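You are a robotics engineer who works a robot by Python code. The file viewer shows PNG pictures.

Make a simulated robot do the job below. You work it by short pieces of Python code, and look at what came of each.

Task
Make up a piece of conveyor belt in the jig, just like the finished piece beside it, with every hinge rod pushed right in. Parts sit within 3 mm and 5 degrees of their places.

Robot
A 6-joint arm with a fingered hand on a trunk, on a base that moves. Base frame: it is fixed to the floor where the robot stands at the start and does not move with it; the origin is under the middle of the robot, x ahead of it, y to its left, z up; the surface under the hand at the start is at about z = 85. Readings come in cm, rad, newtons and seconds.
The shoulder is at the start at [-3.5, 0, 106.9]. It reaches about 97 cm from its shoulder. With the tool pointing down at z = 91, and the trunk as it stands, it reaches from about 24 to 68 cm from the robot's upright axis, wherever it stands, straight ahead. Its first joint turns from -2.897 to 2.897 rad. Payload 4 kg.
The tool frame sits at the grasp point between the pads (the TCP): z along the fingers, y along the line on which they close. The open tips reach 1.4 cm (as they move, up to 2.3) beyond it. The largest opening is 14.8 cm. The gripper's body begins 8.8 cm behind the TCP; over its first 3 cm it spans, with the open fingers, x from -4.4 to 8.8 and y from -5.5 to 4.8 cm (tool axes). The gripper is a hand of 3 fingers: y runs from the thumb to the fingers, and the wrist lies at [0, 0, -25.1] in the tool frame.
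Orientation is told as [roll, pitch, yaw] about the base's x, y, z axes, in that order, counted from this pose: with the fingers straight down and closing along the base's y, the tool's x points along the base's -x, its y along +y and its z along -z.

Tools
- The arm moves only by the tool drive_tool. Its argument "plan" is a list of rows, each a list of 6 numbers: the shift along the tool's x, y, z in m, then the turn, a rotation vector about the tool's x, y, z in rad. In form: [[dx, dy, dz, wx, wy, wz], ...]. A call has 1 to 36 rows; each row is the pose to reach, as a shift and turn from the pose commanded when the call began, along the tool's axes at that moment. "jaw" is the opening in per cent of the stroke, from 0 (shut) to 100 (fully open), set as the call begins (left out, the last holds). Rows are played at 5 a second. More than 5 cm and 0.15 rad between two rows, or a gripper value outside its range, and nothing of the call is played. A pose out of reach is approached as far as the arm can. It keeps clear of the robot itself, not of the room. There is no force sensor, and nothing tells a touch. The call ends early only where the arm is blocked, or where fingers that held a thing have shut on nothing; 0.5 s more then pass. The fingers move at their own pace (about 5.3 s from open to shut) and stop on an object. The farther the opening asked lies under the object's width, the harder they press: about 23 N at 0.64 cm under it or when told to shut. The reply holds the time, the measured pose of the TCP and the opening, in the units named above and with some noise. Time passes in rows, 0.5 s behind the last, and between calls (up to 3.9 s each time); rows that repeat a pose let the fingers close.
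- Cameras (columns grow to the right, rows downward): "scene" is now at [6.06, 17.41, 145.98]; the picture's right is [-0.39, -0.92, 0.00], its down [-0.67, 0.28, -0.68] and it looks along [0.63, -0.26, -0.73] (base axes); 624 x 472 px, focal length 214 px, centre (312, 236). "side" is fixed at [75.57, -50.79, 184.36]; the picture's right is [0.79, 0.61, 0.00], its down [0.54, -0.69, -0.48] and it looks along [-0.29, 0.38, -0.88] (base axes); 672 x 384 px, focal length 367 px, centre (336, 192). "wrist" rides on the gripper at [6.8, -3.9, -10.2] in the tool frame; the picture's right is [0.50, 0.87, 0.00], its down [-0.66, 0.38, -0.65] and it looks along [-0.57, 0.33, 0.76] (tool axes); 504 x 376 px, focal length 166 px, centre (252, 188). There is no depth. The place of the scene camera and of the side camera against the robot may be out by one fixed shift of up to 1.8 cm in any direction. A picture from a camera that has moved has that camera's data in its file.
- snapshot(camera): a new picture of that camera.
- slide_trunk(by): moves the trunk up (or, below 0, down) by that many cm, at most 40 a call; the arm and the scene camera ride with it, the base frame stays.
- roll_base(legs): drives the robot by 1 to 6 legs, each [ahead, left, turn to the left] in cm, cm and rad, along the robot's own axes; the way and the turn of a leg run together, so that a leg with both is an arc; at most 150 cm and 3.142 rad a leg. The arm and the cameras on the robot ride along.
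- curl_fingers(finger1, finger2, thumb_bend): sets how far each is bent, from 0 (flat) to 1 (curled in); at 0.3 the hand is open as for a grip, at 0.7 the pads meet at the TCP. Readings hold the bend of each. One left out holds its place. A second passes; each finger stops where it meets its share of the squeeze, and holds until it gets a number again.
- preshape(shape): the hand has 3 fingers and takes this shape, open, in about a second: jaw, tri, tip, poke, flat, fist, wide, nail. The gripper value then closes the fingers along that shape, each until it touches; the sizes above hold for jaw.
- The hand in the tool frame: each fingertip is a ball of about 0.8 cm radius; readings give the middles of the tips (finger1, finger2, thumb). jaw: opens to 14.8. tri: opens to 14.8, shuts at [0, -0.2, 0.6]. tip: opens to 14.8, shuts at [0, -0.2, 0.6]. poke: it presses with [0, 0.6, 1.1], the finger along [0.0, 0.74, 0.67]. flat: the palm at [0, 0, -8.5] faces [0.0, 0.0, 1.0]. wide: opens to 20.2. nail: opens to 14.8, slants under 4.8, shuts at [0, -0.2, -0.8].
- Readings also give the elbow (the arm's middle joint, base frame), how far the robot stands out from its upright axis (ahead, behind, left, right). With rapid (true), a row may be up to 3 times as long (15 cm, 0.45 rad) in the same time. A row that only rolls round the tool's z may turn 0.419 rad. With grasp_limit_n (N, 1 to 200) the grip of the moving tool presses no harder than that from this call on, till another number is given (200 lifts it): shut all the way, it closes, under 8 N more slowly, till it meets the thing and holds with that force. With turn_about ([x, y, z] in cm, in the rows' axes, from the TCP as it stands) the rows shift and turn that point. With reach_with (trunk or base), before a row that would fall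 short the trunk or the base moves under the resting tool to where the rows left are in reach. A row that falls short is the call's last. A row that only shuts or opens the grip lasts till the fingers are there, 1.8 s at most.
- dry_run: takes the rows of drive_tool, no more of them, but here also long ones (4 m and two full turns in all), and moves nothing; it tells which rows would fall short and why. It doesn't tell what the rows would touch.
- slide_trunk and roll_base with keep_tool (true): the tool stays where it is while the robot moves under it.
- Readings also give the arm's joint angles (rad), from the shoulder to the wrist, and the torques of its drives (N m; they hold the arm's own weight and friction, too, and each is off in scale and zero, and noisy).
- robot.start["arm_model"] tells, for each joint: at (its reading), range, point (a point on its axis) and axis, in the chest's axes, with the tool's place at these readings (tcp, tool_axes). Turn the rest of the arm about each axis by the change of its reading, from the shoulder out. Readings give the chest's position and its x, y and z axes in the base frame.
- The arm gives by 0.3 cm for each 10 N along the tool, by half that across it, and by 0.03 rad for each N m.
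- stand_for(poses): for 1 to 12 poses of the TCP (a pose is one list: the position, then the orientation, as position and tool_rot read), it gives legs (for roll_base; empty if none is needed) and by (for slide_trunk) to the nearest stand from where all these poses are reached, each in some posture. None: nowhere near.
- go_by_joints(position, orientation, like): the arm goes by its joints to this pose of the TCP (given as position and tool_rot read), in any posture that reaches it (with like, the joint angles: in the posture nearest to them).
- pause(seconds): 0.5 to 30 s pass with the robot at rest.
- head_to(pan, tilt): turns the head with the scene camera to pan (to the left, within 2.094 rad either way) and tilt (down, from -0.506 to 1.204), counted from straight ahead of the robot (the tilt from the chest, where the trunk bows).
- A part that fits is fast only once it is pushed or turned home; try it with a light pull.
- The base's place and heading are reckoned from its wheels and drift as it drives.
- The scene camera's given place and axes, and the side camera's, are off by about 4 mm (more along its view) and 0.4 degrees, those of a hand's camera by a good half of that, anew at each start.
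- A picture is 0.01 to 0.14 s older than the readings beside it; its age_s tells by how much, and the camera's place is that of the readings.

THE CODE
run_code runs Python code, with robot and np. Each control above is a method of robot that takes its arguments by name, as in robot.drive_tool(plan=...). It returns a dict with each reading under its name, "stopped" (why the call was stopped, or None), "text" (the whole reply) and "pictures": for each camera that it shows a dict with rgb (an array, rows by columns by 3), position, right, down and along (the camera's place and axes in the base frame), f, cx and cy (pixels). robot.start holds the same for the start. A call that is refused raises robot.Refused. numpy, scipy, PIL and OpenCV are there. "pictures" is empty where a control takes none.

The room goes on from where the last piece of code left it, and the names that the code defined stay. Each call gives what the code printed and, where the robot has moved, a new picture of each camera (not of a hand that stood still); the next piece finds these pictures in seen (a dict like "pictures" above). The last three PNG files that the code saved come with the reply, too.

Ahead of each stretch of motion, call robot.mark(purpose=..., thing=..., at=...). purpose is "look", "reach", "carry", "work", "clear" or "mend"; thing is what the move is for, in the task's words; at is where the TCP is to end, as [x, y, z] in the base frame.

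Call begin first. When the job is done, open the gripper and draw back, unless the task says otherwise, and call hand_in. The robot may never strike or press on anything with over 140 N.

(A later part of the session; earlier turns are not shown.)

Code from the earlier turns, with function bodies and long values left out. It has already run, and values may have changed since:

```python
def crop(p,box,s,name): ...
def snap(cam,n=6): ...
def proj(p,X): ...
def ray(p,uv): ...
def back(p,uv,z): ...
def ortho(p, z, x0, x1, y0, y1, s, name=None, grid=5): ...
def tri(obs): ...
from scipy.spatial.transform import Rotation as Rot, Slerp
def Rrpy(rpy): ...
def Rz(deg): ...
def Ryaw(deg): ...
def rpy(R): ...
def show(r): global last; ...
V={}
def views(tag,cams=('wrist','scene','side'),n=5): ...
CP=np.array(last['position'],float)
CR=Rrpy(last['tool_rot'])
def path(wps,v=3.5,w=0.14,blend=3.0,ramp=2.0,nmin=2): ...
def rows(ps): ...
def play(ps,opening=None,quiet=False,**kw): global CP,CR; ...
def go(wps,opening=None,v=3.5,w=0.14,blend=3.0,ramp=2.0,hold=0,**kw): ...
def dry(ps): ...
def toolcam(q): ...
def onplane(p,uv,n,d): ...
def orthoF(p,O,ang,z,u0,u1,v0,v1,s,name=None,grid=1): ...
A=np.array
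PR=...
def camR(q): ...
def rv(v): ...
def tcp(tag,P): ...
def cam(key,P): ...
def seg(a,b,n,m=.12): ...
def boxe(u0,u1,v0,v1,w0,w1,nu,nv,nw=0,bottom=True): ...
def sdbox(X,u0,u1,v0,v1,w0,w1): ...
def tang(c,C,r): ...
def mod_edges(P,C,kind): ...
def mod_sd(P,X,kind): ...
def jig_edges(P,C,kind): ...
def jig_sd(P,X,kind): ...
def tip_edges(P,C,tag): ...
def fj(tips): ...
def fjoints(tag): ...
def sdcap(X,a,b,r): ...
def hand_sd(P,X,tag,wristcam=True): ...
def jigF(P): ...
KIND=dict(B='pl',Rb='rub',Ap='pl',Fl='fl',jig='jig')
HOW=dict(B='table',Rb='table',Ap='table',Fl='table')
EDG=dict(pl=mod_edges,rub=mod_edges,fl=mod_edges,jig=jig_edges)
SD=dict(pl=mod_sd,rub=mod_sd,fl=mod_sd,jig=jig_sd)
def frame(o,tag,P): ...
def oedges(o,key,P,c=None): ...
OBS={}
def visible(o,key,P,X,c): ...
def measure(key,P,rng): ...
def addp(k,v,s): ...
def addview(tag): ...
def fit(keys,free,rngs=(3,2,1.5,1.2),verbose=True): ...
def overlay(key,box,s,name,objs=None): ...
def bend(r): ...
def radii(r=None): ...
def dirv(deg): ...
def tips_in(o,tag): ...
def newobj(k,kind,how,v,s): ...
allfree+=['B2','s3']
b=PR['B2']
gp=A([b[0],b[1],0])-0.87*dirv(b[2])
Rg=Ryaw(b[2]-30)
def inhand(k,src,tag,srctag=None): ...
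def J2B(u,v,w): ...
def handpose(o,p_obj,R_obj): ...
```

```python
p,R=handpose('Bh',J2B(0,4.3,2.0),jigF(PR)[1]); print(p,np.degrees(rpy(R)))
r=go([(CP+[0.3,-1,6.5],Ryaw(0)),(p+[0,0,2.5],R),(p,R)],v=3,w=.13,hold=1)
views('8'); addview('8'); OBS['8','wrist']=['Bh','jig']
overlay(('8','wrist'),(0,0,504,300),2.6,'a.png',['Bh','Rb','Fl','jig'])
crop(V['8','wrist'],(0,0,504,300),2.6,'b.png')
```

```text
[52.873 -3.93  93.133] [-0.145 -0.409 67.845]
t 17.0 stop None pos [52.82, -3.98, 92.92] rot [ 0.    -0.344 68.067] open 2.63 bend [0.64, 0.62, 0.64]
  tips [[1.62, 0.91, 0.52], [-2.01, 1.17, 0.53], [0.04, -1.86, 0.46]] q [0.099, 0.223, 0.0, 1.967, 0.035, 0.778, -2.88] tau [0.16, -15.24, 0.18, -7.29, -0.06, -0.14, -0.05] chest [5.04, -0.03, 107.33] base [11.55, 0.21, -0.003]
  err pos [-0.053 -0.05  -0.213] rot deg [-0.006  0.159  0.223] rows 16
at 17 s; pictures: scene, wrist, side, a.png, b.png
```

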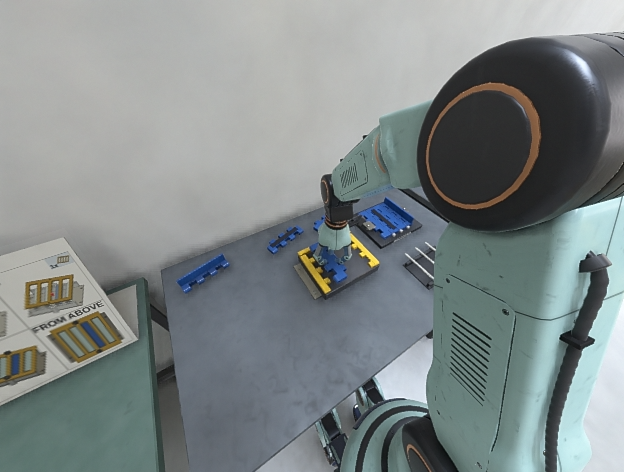

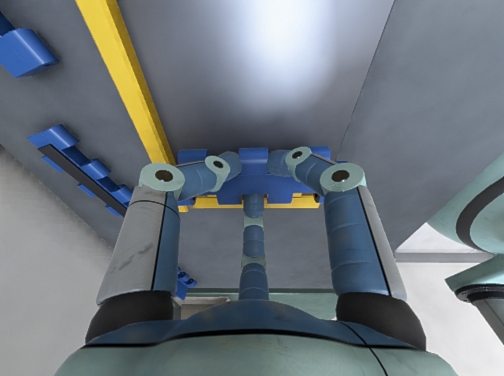

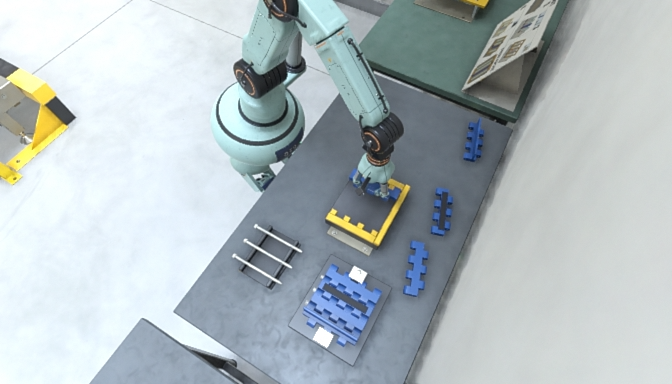

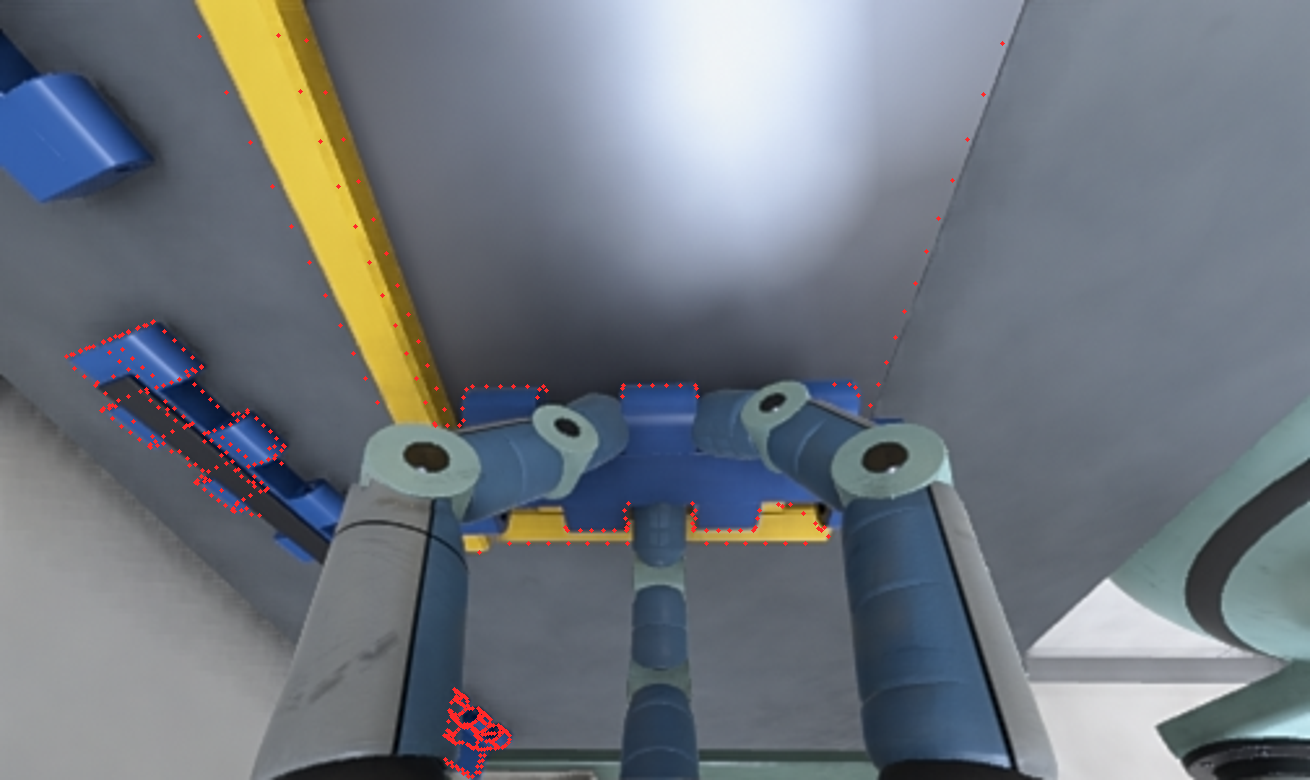

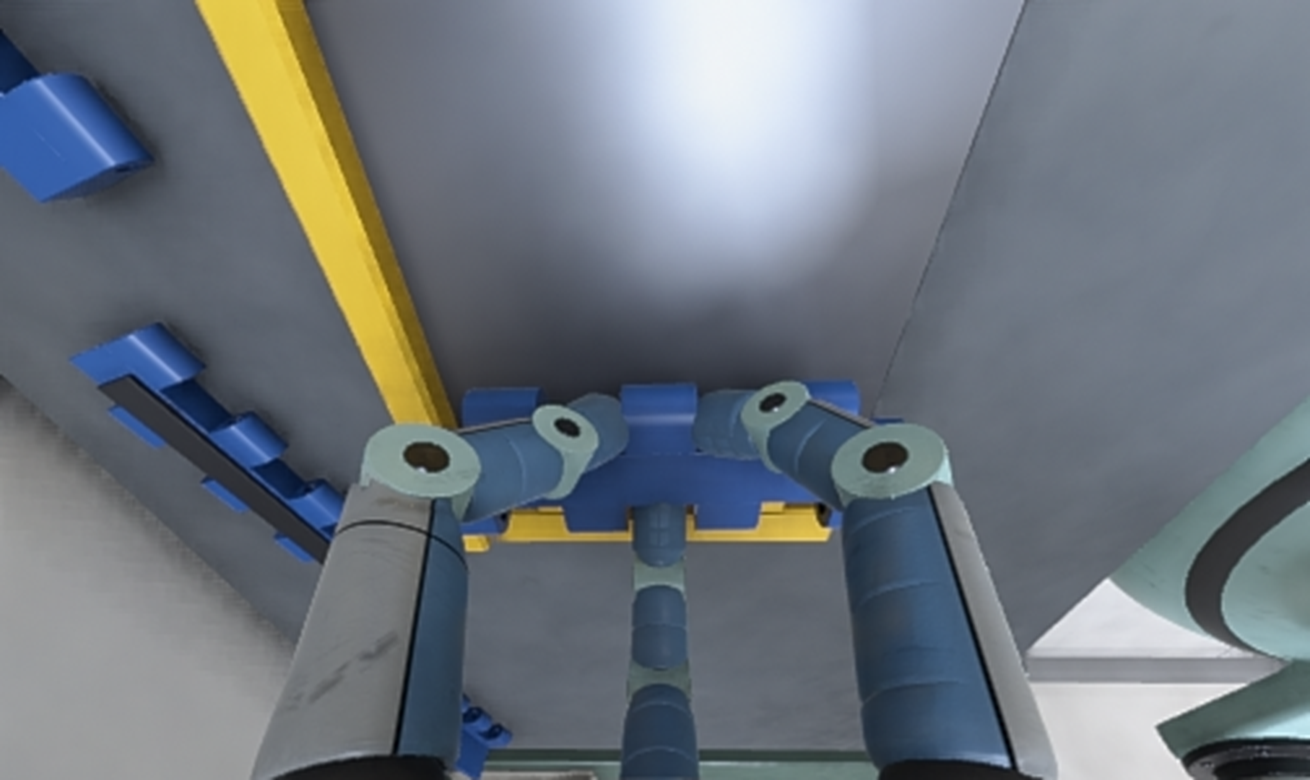

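```python
def cropg(p,box,s,name,g=0.6):
    crop((255*(p['f64']/255)**g).astype(np.uint8),box,s,name)
cropg(V['7','wrist'],(0,150,130,275),8,'a.png',.8);cropg(V['8','wrist'],(160,135,350,225),7,'b.png',.8);cropg(V['1','scene'],(285,220,395,305),11,'c.png',.8)
```

```text
at 17 s; pictures: a.png, b.png, c.png
```

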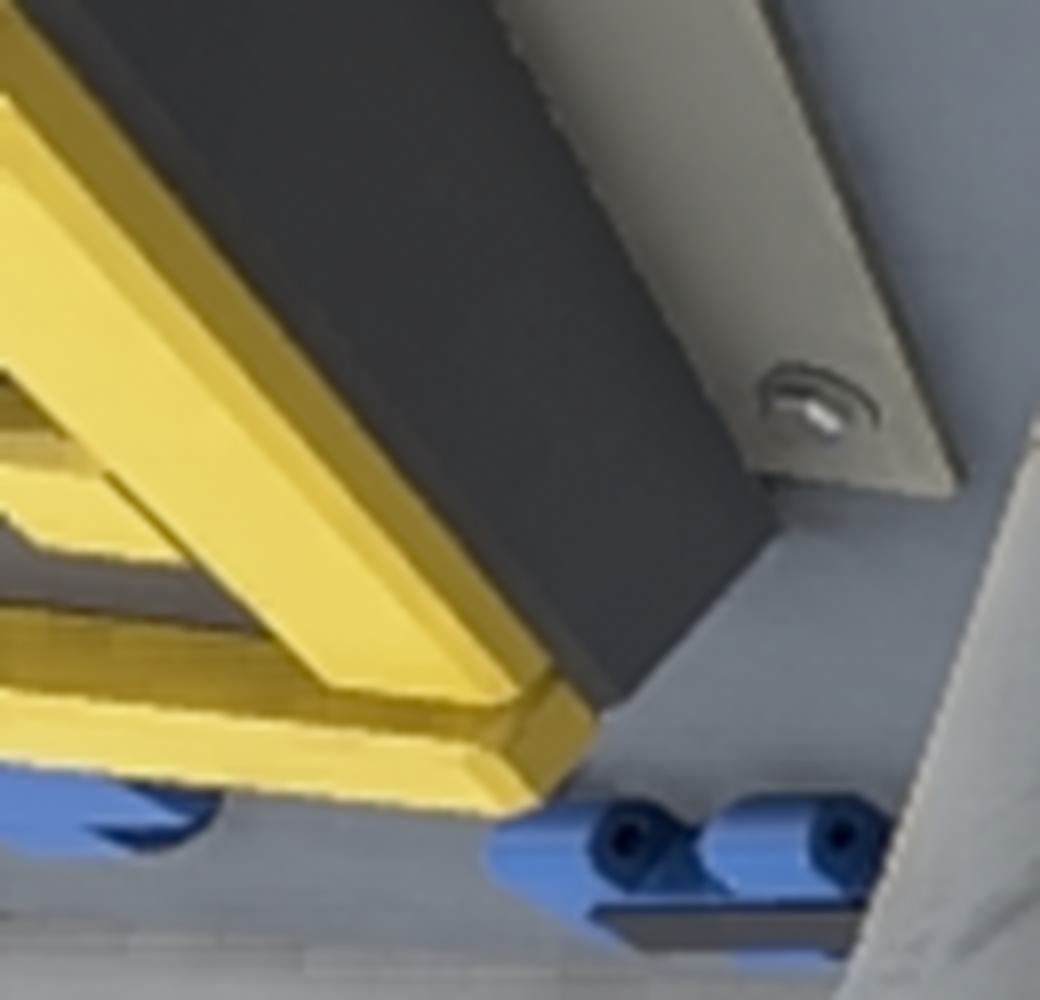

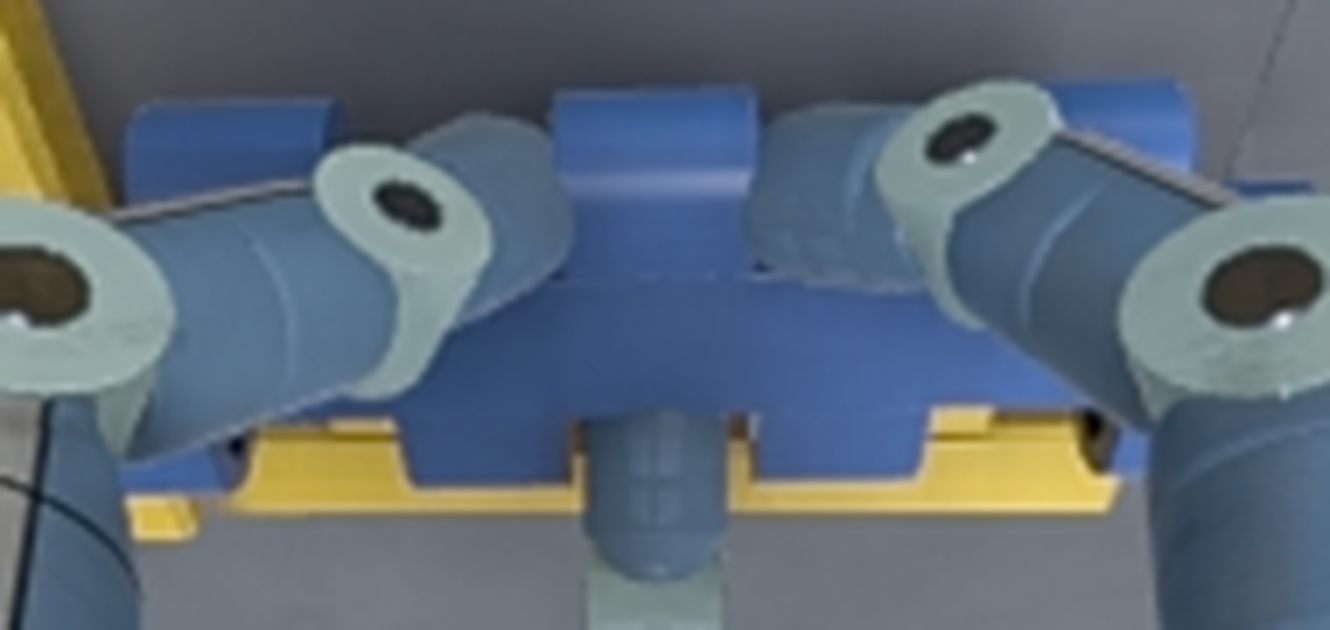

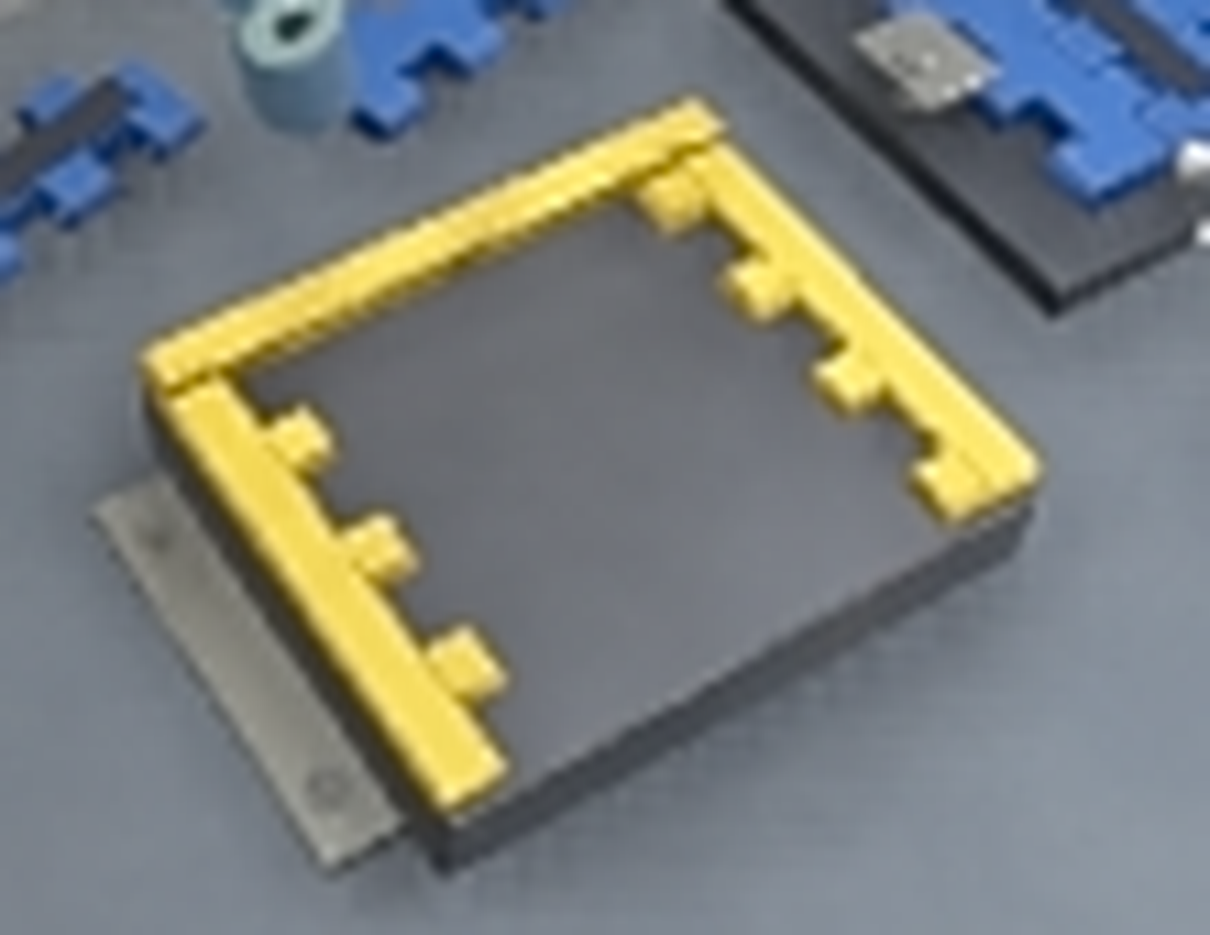

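```python
def cbox(u0,u1,v0,v1,h,c,nu,nv):
    return boxe(u0,u1,v0,v1,0,h-c,nu,nv)+boxe(u0+c,u1-c,v0+c,v1-c,0,h,nu,nv,0,False)
def sdc(X,u0,u1,v0,v1,h,c):
    e=np.maximum(np.abs(X[...,0]-(u0+u1)/2)-(u1-u0)/2,np.abs(X[...,1]-(v0+v1)/2)-(v1-v0)/2)
    return np.maximum.reduce([e,X[...,2]-h,-1-X[...,2],(e+X[...,2]-h+c)*.707])
def jparts(P):
    u0,u1,u2,wo,wi,ti,h,hb,tw,s,ht,c,ct,b0,bw=P['jd']
    L=[((u0,u1,wi,wo,h,c),20,3),((u0,u1,-wo,-wi,h,c),20,3),((u1,u2,-wo,wo,hb,c),3,36)]
    for k in range(-3,4):
        L.append(((k*s-tw/2,k*s+tw/2,)+((-wi-.3,-ti) if k%2 else (ti,wi+.3))+(ht,ct),3,3))
    return L
def jig_edges(P,C,kind):
    u0,u1,u2,wo,wi,ti,h,hb,tw,s,ht,c,ct,b0,bw=P['jd']; zb=P['zt'][0]-P['jig'][2]
    E=[seg((b0,-bw,0),(b0,bw,0),36,.03),seg((b0,-bw,zb),(b0,bw,zb),20,.03)]+[seg((u,v,zb),(u,v,0),5) for u in(b0,u2) for v in(-bw,bw)]
    for a,nu,nv in jparts(P): E+=cbox(*a,nu,nv)
    return np.vstack(E)
def jig_sd(P,X,kind):
    jd=P['jd']; d=sdbox(X,jd[13],jd[2],-jd[14],jd[14],-6,0)
    for a,_,_ in jparts(P): d=np.minimum(d,sdc(X,*a))
    return d
_jc={}
def jig_edges_c(P,C,kind):
    k=(P['jd'].tobytes(),P['zt'][0],P['jig'][2])
    if k not in _jc:
        if len(_jc)>200:_jc.clear()
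        _jc[k]=jig_edges(P,C,kind)
    return _jc[k]
EDG['jig']=jig_edges_c;SD['jig']=jig_sd
def injig(c):
    p,R=jigF(PR); t=dict(c); t['position']=R.T@(c['position']-p)
    for k in('right','down','along'): t[k]=R.T@c[k]
    return t
c7=injig(cam(('7','wrist'),PR));c8=injig(cam(('8','wrist'),PR))
for w in(-.6,-.4,-.2,0):
    print(PR['jig'][2]+w,back(c7,A([[0,602],[250,632],[552,663],[597,712],[620,703]])/8+[0,150],w)[:,:2].round(2).tolist(),back(c8,A([[302,0],[457,425],[1025,0],[874,418]])/2.6,w)[:,0])
print(back(c7,A([782,530])/8+[0,150],84.97-PR['jig'][2]))
```

```text
88.68111141721954 [[8.3, 3.8], [8.28, 6.45], [8.12, 9.87], [9.29, 9.94], [8.96, 10.34]] [ 7.706  7.685 -7.98  -8.135]
88.88111141721953 [[7.92, 4.22], [7.9, 6.81], [7.74, 10.17], [8.88, 10.24], [8.57, 10.63]] [ 7.595  7.575 -7.867 -8.019]
89.08111141721953 [[7.53, 4.64], [7.51, 7.18], [7.36, 10.47], [8.48, 10.54], [8.17, 10.92]] [ 7.485  7.464 -7.754 -7.904]
89.28111141721953 [[7.15, 5.06], [7.13, 7.55], [6.98, 10.77], [8.08, 10.83], [7.77, 11.21]] [ 7.374  7.354 -7.641 -7.789]
[10.054  9.62  -4.311]
at 17 s; pictures: none, as the robot has not moved
```

```python
PR['jig'][2]=89.08
addp('jd',[-7.6,7.48,8.9,10.45,8.6,7.0,.75,1.2,1.8,2.17,.65,.22,.18,-7.8,10.7],[.3,.3,.3,.3,.3,.3,.3,.3,.3,.02,.3,.05,.05,.3,.3])
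OBS['7','wrist']=['Bh','Fl','jig','Rb'];OBS['4','wrist']=['B2','Rb','Fl','tips','jig'];OBS['5','wrist']=['B2','Fl','jig']
inhand('Bh8','Bh','8'); OBS['8','wrist']=['Bh8','jig','Rb','Ap']
fit([('8','wrist')],['Bh8'],(3,2,1.5))
fit([k for k in OBS if 'jig' in OBS[k]],['jig','jd'],(3,2.5,2,1.5))
allfree+=['v4','v5','v7','v8','Bh','Bh8']
fit(list(OBS),allfree,(2,1.5,1.2,1.2),2)
overlay(('7','wrist'),(0,150,130,275),8,'a.png');overlay(('8','wrist'),(0,0,420,240),3,'b.png');overlay(('1','wrist'),(50,0,210,150),7,'c.png')
def pose_in_jig(o,tag):
    p,R=frame(o,tag,PR); pj,Rj=jigF(PR); return np.r_[Rj.T@(p-pj),np.degrees(Rot.from_matrix(Rj.T@R).as_rotvec())]
print(pose_in_jig('Bh8','8'))
```

```text
[(('8', 'wrist'), 279, 0.7)]
Bh8 [-0.039  0.821 -1.807  0.901 -0.428  0.82 ] +- [0.015 0.031 0.036 0.628 0.546 0.344]
[(('0', 'wrist'), 921, 0.46), (('1', 'wrist'), 1021, 0.37), (('0', 'scene'), 993, 0.46), (('1', 'scene'), 1219, 0.37), (('1', 'side'), 1385, 0.37), (('3', 'side'), 1371, 0.37), (('4', 'wrist'), 281, 0.44), (('5', 'wrist'), 195, 0.48), (('7', 'wrist'), 248, 0.43), (('8', 'wrist'), 277, 0.65)]
jig [53.357 -7.377 89.081  8.295] +- [0.017 0.01  0.01  0.056]
jd [-7.697  7.459  9.264 10.512  8.451  7.012  0.633  1.218  1.721  2.179  0.644  0.186  0.076 -7.776 10.36 ] +- [0.07  0.019 0.029 0.009 0.017 0.024 0.009 0.012 0.041 0.007 0.018 0.006 0.02  0.02  0.031]
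[(('0', 'wrist'), 895, 0.29), (('1', 'wrist'), 1002, 0.29), (('2', 'wrist'), 376, 0.35), (('0', 'scene'), 963, 0.32), (('1', 'scene'), 1200, 0.3), (('1', 'side'), 1334, 0.28), (('2', 'scene'), 153, 0.26), (('3', 'wrist'), 337, 0.31), (('3', 'side'), 1315, 0.27), (('3', 'scene'), 194, 0.21), (('4', 'wrist'), 290, 0.32), (('5', 'wrist'), 193, 0.28), (('7', 'wrist'), 249, 0.25), (('8', 'wrist'), 327, 0.29)]
B [54.325 25.374 24.583] +- [0.026 0.025 0.115]
Rb [ 72.253   5.508 204.536] +- [0.035 0.034 0.145]
Fl [ 67.65   34.337 201.303] +- [0.04  0.035 0.187]
Ap [ 75.467 -14.    204.482] +- [0.051 0.045 0.238]
jig [53.273 -7.386 89.072  8.225] +- [0.038 0.03  0.031 0.081]
zt [84.935] +- [0.034]
scene [-0.08  -0.418  0.893 -0.004  0.003 -0.003] +- [0.183 0.177 0.087 0.002 0.003 0.002]
side [ 0.144  0.729 -0.484  0.001  0.001 -0.003] +- [0.264 0.282 0.192 0.002 0.002 0.001]
odo [-0.16   0.117 -0.001] +- [0.055 0.082 0.001]
wrist [-0.052 -0.054  0.485  0.001 -0.005  0.003] +- [0.012 0.014 0.024 0.001 0.001 0.001]
tipr [0.841] +- [0.008]
md [15.122  3.845  1.498  1.045  2.049] +- [0.02  0.022 0.013 0.008 0.007]
rub [6.415 1.027 0.209] +- [0.035 0.019 0.019]
fl [7.54  0.2   2.775] +- [0.022 0.01  0.087]
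jd [-7.686  7.613  9.248 10.521  8.479  7.016  0.631  1.214  1.721  2.179  0.633  0.19   0.088 -7.732 10.328] +- [0.084 0.029 0.033 0.016 0.019 0.027 0.008 0.011 0.049 0.008 0.016 0.005 0.02  0.027 0.032]
v0 [-0.004  0.003 -0.004  0.     0.    -0.   ] +- [0.034 0.034 0.029 0.001 0.001 0.001]
v1 [-0.012 -0.018 -0.035 -0.     0.001  0.   ] +- [0.027 0.027 0.028 0.001 0.001 0.001]
v2 [-0.02  -0.017 -0.033 -0.     0.    -0.001] +- [0.022 0.022 0.021 0.001 0.001 0.001]
s0 [ 0.005 -0.002 -0.006 -0.     0.     0.   ] +- [0.047 0.047 0.047 0.001 0.001 0.001]
s1 [-0.006  0.002  0.002  0.     0.    -0.   ] +- [0.046 0.047 0.047 0.001 0.001 0.001]
s2 [ 0.001 -0.001  0.001 -0.    -0.    -0.   ] +- [0.048 0.047 0.049 0.001 0.001 0.001]
v3 [-0.019  0.018  0.002  0.    -0.     0.001] +- [0.02  0.019 0.019 0.001 0.001 0.001]
B2 [46.741 19.137 22.404] +- [0.021 0.02  0.09 ]
s3 [ 0.002 -0.001  0.002 -0.    -0.     0.   ] +- [0.047 0.047 0.049 0.001 0.001 0.001]
v4 [-0.005  0.019 -0.049  0.     0.    -0.   ] +- [0.02  0.019 0.018 0.001 0.001 0.001]
v5 [-0.012  0.003  0.073  0.    -0.001  0.   ] +- [0.021 0.019 0.018 0.001 0.001 0.001]
v7 [ 0.042  0.023 -0.021  0.     0.    -0.   ] +- [0.024 0.023 0.019 0.001 0.001 0.001]
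v8 [ 0.028 -0.028  0.068 -0.    -0.001 -0.001] +- [0.028 0.028 0.021 0.001 0.001 0.001]
Bh [-0.048  0.842 -1.857 -0.4    0.556  0.433] +- [0.018 0.039 0.049 0.716 0.459 0.317]
Bh8 [-0.04   0.811 -1.8    0.841 -0.352  0.722] +- [0.018 0.035 0.046 0.696 0.589 0.367]
[-0.005  4.189  2.197  0.914 -0.235  1.025]
at 17 s; pictures: a.png, b.png, c.png
```

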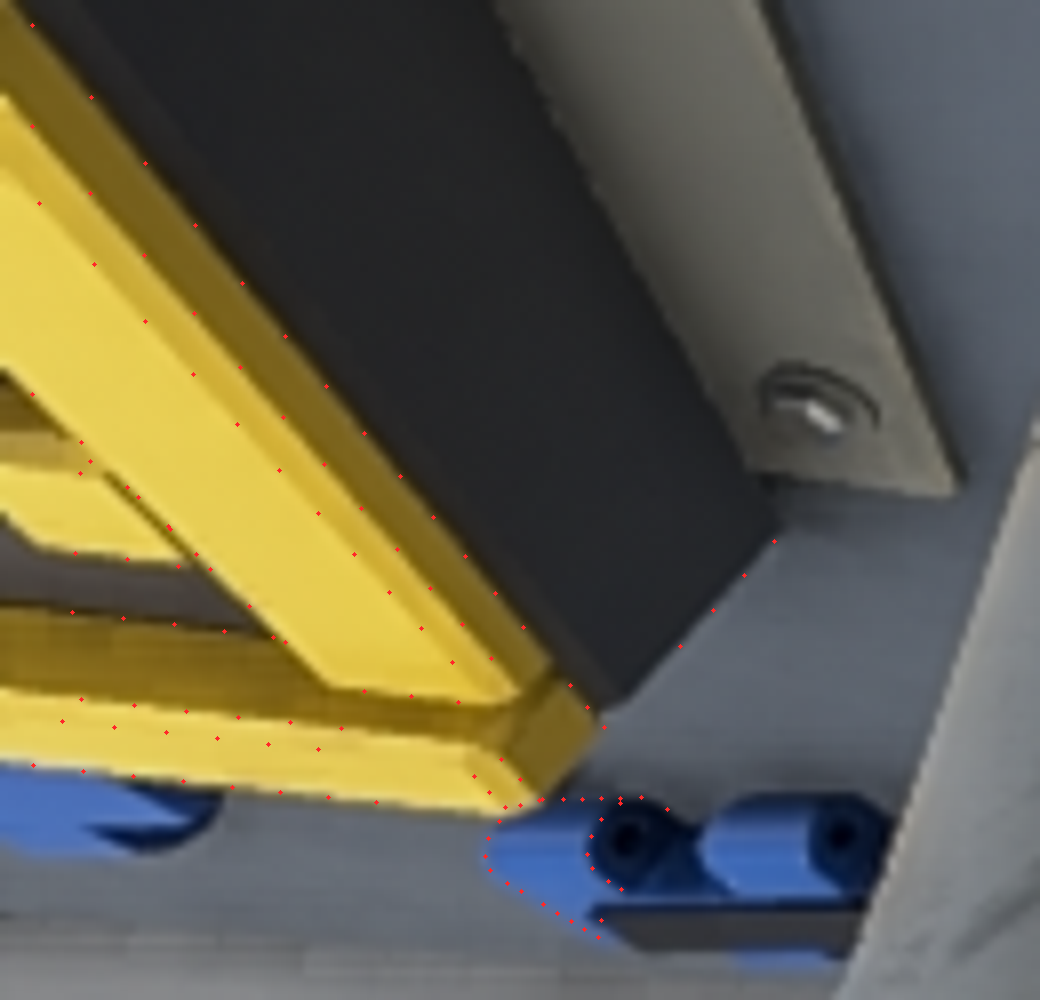

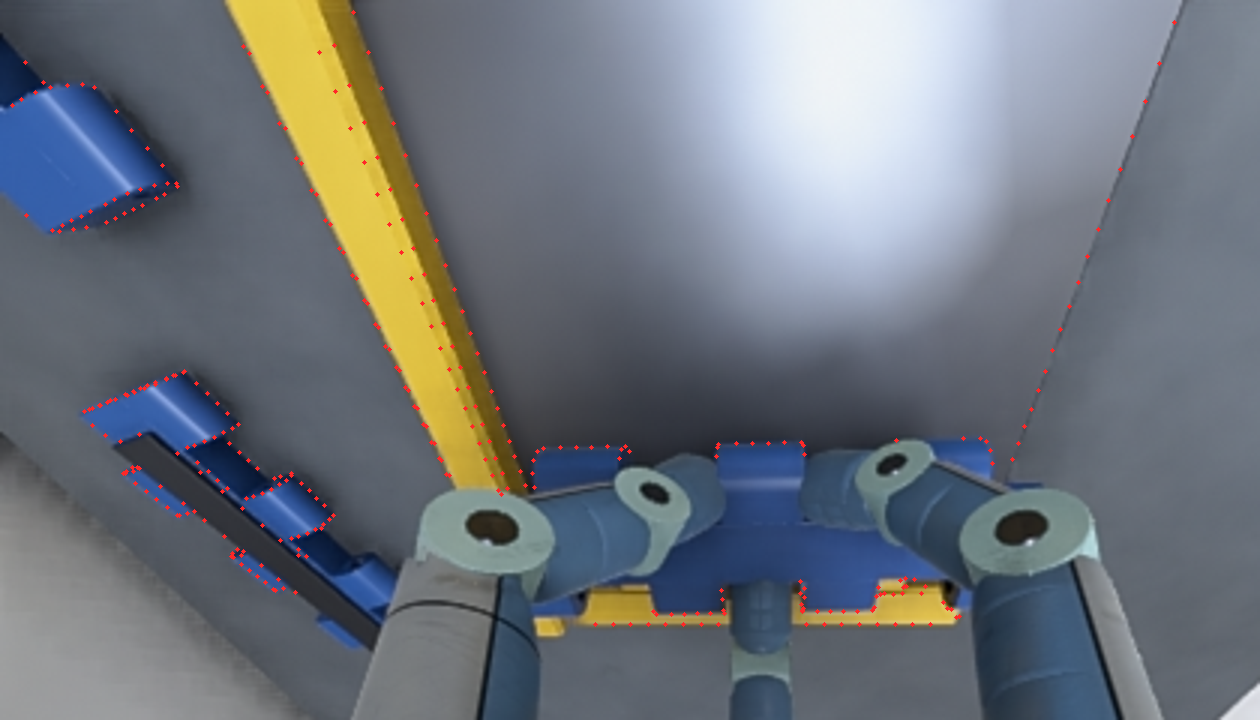

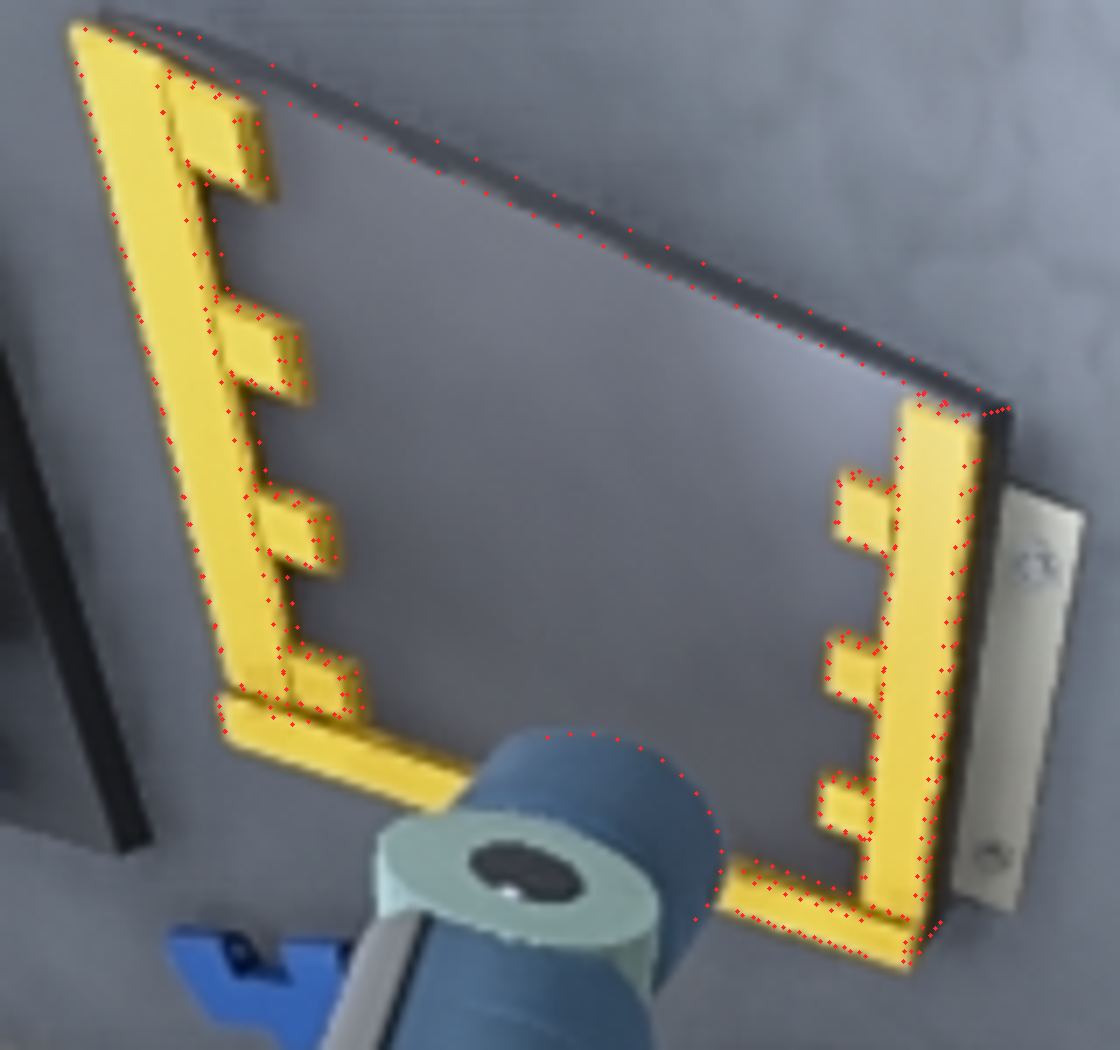

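```python
def relpose(o,tag,tgt,ktilt=.5):
    # commanded pose that takes object o (as seen at tag) to tgt=(u,v,w) in the jig, squared up
    po,Ro=frame(o,tag,PR); pj,Rj=jigF(PR); e=Rot.from_matrix(Rj.T@Ro).as_rotvec()*[ktilt,ktilt,1]; D=Rj@rv(-e)@Rj.T
    cp,cr=V[tag,'wrist']['cmd']; return J2B(*tgt)+D@(cp-po),D@cr
r=go([relpose('Bh8','8',(-.12,5.62,1.4),.3),relpose('Bh8','8',(-.12,5.62,.15),.3)],v=.8,blend=.5,hold=1)
views('9'); addview('9'); inhand('Bh9','Bh8','9'); OBS['9','wrist']=['Bh9','jig','Rb','Ap']
fit([('9','wrist')],['Bh9','v9'],(3,2,1.5,1.2),2); print(pose_in_jig('Bh9','9'))
overlay(('9','wrist'),(0,0,420,240),3,'a.png');overlay(('9','scene'),(285,220,395,305),10,'b.png',['Bh9'] ) if OBS.setdefault(('9','scene'),['Bh9','jig']) else 0
del OBS['9','scene']
```

```text
t 18.8 stop None pos [52.45, -2.57, 91.12] rot [ 0.    -0.401 66.75 ] open 2.68 bend [0.64, 0.62, 0.64]
  tips [[1.62, 0.91, 0.52], [-2.01, 1.17, 0.53], [0.04, -1.86, 0.46]] q [0.065, 0.25, 0.0, 1.998, 0.026, 0.721, -2.82] tau [0.58, -13.39, 0.13, -5.96, 0.28, -0.3, -0.1] chest [5.0, -0.04, 107.33] base [11.55, 0.21, -0.003]
  err pos [-0.092 -0.045  0.031] rot deg [ 0.331  0.104 -0.07 ] rows 7
[(('9', 'wrist'), 296, 0.39)]
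Bh9 [-0.055  0.791 -1.808  0.101 -0.439 -0.027] +- [0.018 0.042 0.049 0.853 0.554 0.375]
v9 [ 0.046 -0.052  0.04  -0.    -0.001  0.   ] +- [0.008 0.016 0.009 0.001 0.001 0.001]
[-0.118  5.64   0.287  0.998 -0.705 -0.294]
at 19 s; pictures: scene, wrist, side, a.png, b.png
```

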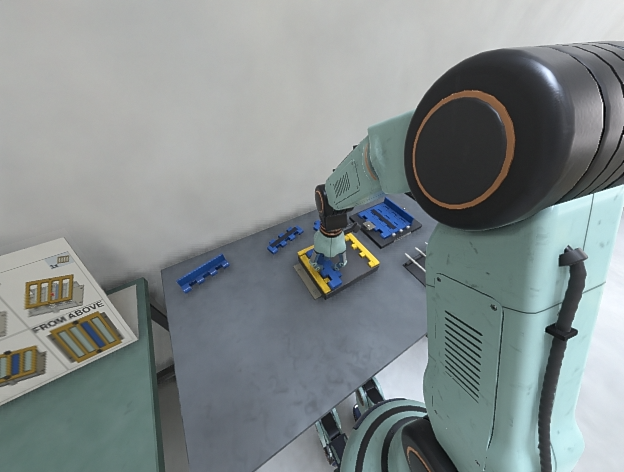

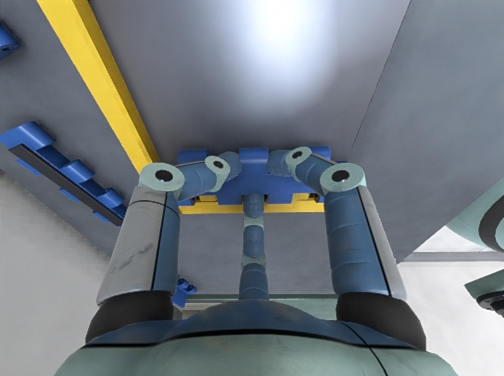

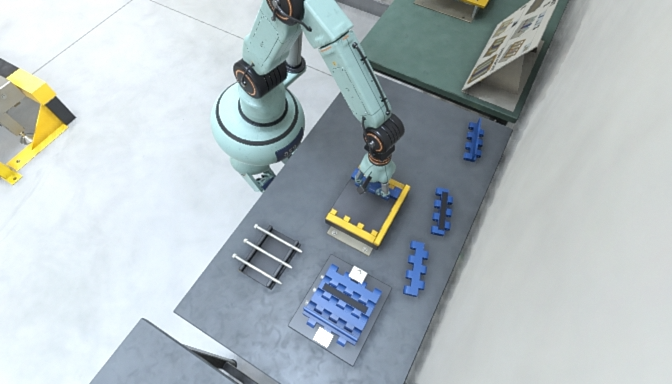

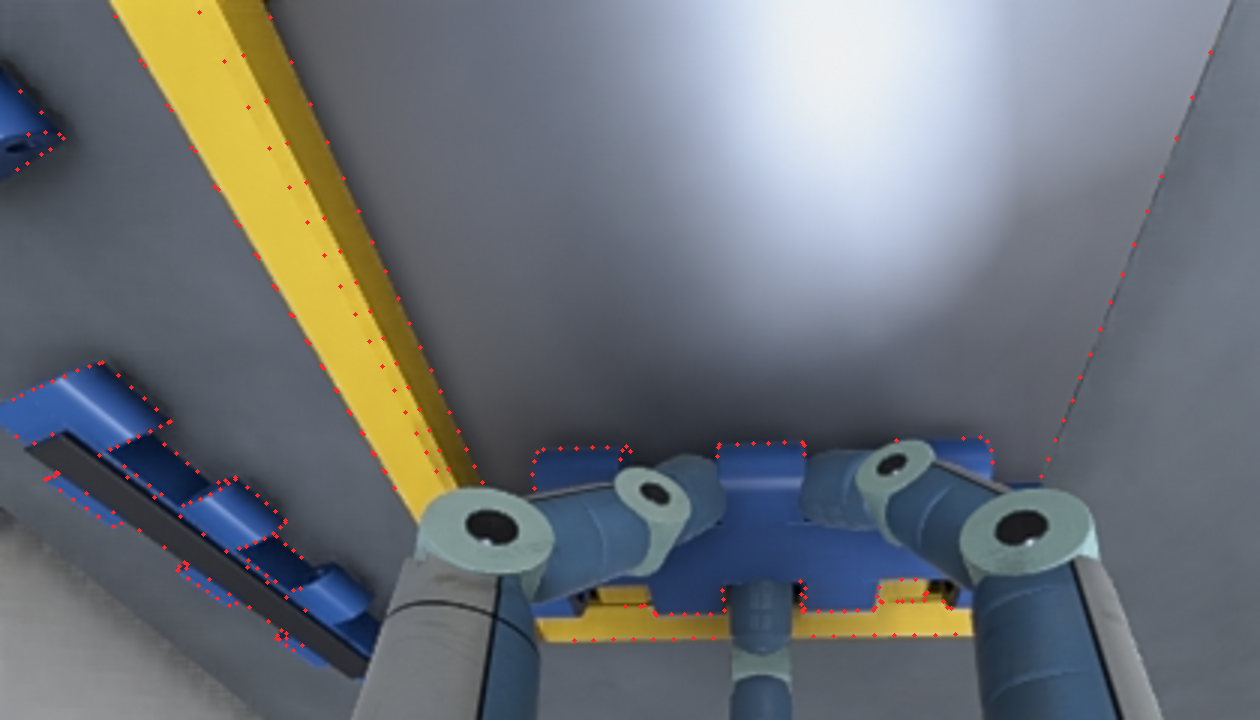

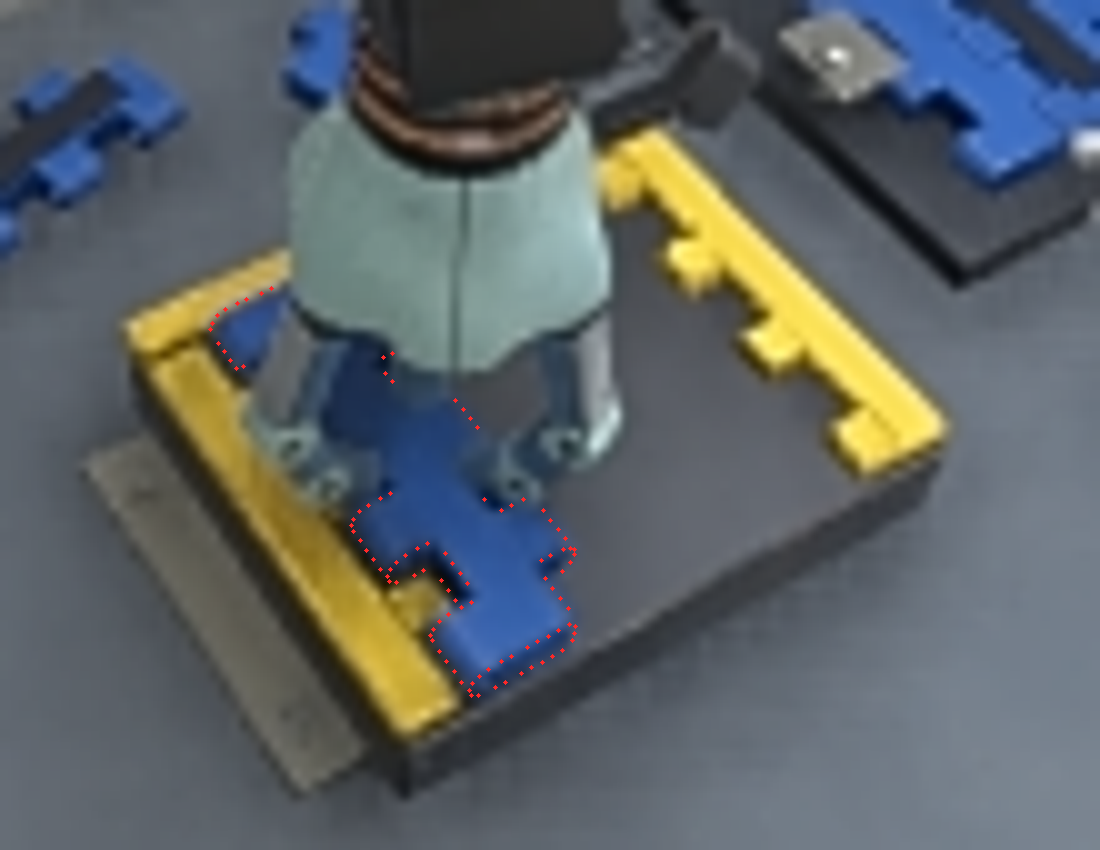

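```python
r=robot.curl_fingers(finger1=bend(2.35),thumb_bend=bend(2.35),finger2=bend(3.0)); show(r); print(radii())
views('10'); addview('10'); newobj('M1','pl','jig6',[-.12,5.64,0,0,0,0],[.5,.5,.2,2,2,3]); OBS['10','wrist']=['M1','jig','Rb','Ap']
fit([('10','wrist')],['M1','v10'],(3,2,1.5,1.2),2); print(tips_in('M1','10'))
overlay(('10','wrist'),(130,100,380,240),5,'a.png')
```

```text
t 20.1 stop None pos [52.49, -2.54, 91.16] rot [ 0.    -0.458 66.75 ] open 2.74 bend [0.61, 0.59, 0.6]
  tips [[2.18, 1.19, 0.49], [-2.48, 1.52, 0.53], [0.03, -2.38, 0.45]] q [0.066, 0.248, 0.0, 1.998, 0.03, 0.723, -2.824] tau [0.88, -12.82, 0.02, -6.26, 0.04, -0.37, -0.05] chest [4.98, -0.02, 107.33] base [11.55, 0.21, -0.003]
[[2.48, 0.49], [2.91, 0.53], [2.38, 0.45]]
[(('10', 'wrist'), 329, 0.42)]
M1 [-0.116  5.548 -0.069  0.634 -0.331 -0.418] +- [0.019 0.046 0.048 0.874 0.469 0.331]
v10 [ 0.033 -0.035  0.051 -0.    -0.001  0.   ] +- [0.008 0.015 0.009 0.001 0.001 0.001]
[[-2.143 -1.953  1.741]
 [-0.028  2.212  1.679]
 [ 2.025 -1.947  1.777]]
at 20 s; pictures: scene, wrist, side, a.png
```

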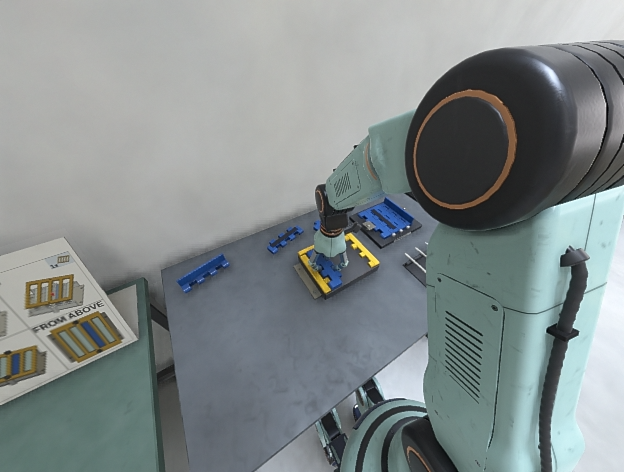

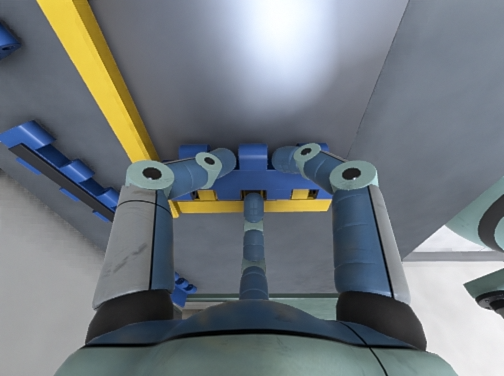

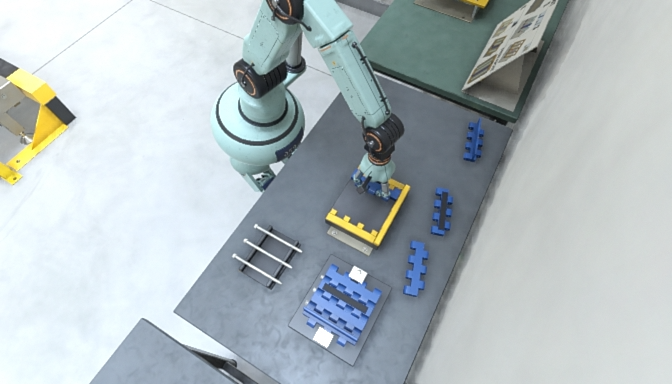

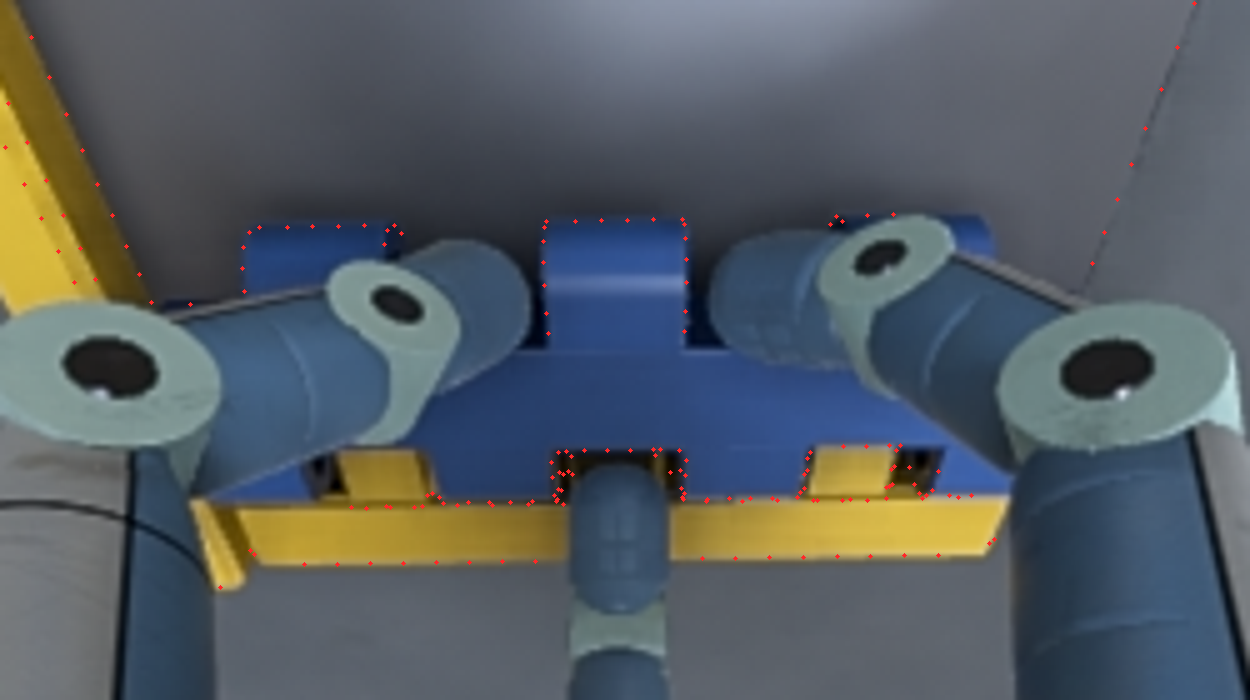

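```python
newobj('M1','pl','injig',[-.12,5.6,-.3],[.5,.5,3]); fit([('10','wrist')],['M1','v10'],(2,1.5,1.2))
b=PR['Rb']; gp=A([b[0],b[1],0])-0.87*dirv(b[2]); Rg=Ryaw(b[2]-150)
robot.mark(purpose='clear',thing='plain belt module',at=list(CP+[0,0,3]))
ps=path([(CP+[0,0,5],None),(gp+[0,0,95.5],Rg),(gp+[0,0,88.8],Rg)],v=2.6,blend=2.5); ps.append(ps[-1])
robot.mark(purpose='reach',thing='rubber-topped belt module',at=[gp[0],gp[1],86.85])
r=play(ps)
r=robot.curl_fingers(finger2=bend(2.35),thumb_bend=bend(2.35),finger1=bend(3.05)); show(r); print(radii())
views('11'); addview('11'); OBS['11','wrist']=['Rb','Fl','jig','tips','M1']
fit([('11','wrist')],['v11'],(3,2,1.5),2); print(tips_in('Rb','11'))
OBS['11','side']=['jig','M1','Ap','Fl']; fit([('11','side'),('11','wrist'),('10','wrist')],['M1'],(2,1.5))
overlay(('11','wrist'),(0,0,504,300),2.6,'a.png');overlay(('11','side'),(310,140,430,270),8,'b.png')
```

```text
[(('10', 'wrist'), 330, 0.43)]
M1 [-0.132  5.478 -0.124] +- [0.019 0.025 0.332]
t 23.7 stop None pos [73.05, 5.82, 88.79] rot [ 0.172 -0.057 54.488] open 2.77 bend [0.61, 0.58, 0.61]
  tips [[2.19, 1.21, 0.58], [-2.63, 1.48, 0.55], [-0.06, -2.44, 0.58]] q [-0.091, 0.775, 0.0, 1.087, -0.016, 1.11, -2.426] tau [-0.32, -22.64, 0.13, -7.87, -0.04, -0.14, -0.06] chest [5.02, -0.03, 107.33] base [11.55, 0.21, -0.003]
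  err pos [ 0.005 -0.049 -0.01 ] rot deg [ 0.146  0.107 -0.048] rows 17
t 24.6 stop None pos [73.05, 5.85, 88.78] rot [ 0.115 -0.057 54.66 ] open 3.42 bend [0.57, 0.61, 0.61]
  tips [[2.73, 1.56, 0.6], [-2.11, 1.23, 0.6], [-0.06, -2.44, 0.58]] q [-0.091, 0.773, 0.0, 1.089, -0.017, 1.108, -2.426] tau [0.02, -22.46, 0.2, -8.16, 0.04, -0.06, -0.06] chest [5.02, -0.02, 107.33] base [11.55, 0.21, -0.003]
[[3.14, 0.6], [2.44, 0.6], [2.44, 0.58]]
[(('11', 'wrist'), 332, 0.57)]
v11 [ 0.026 -0.071 -0.078  0.    -0.    -0.   ] +- [0.008 0.008 0.01  0.001 0.001 0.001]
[[-0.154  2.39   3.144]
 [ 1.986 -1.964  3.148]
 [-2.217 -2.029  3.164]]
[(('11', 'side'), 983, 0.38), (('11', 'wrist'), 332, 0.56), (('10', 'wrist'), 332, 0.47)]
M1 [-0.125  5.479 -0.278] +- [0.014 0.019 0.277]
at 25 s; pictures: scene, wrist, side, a.png, b.png
```

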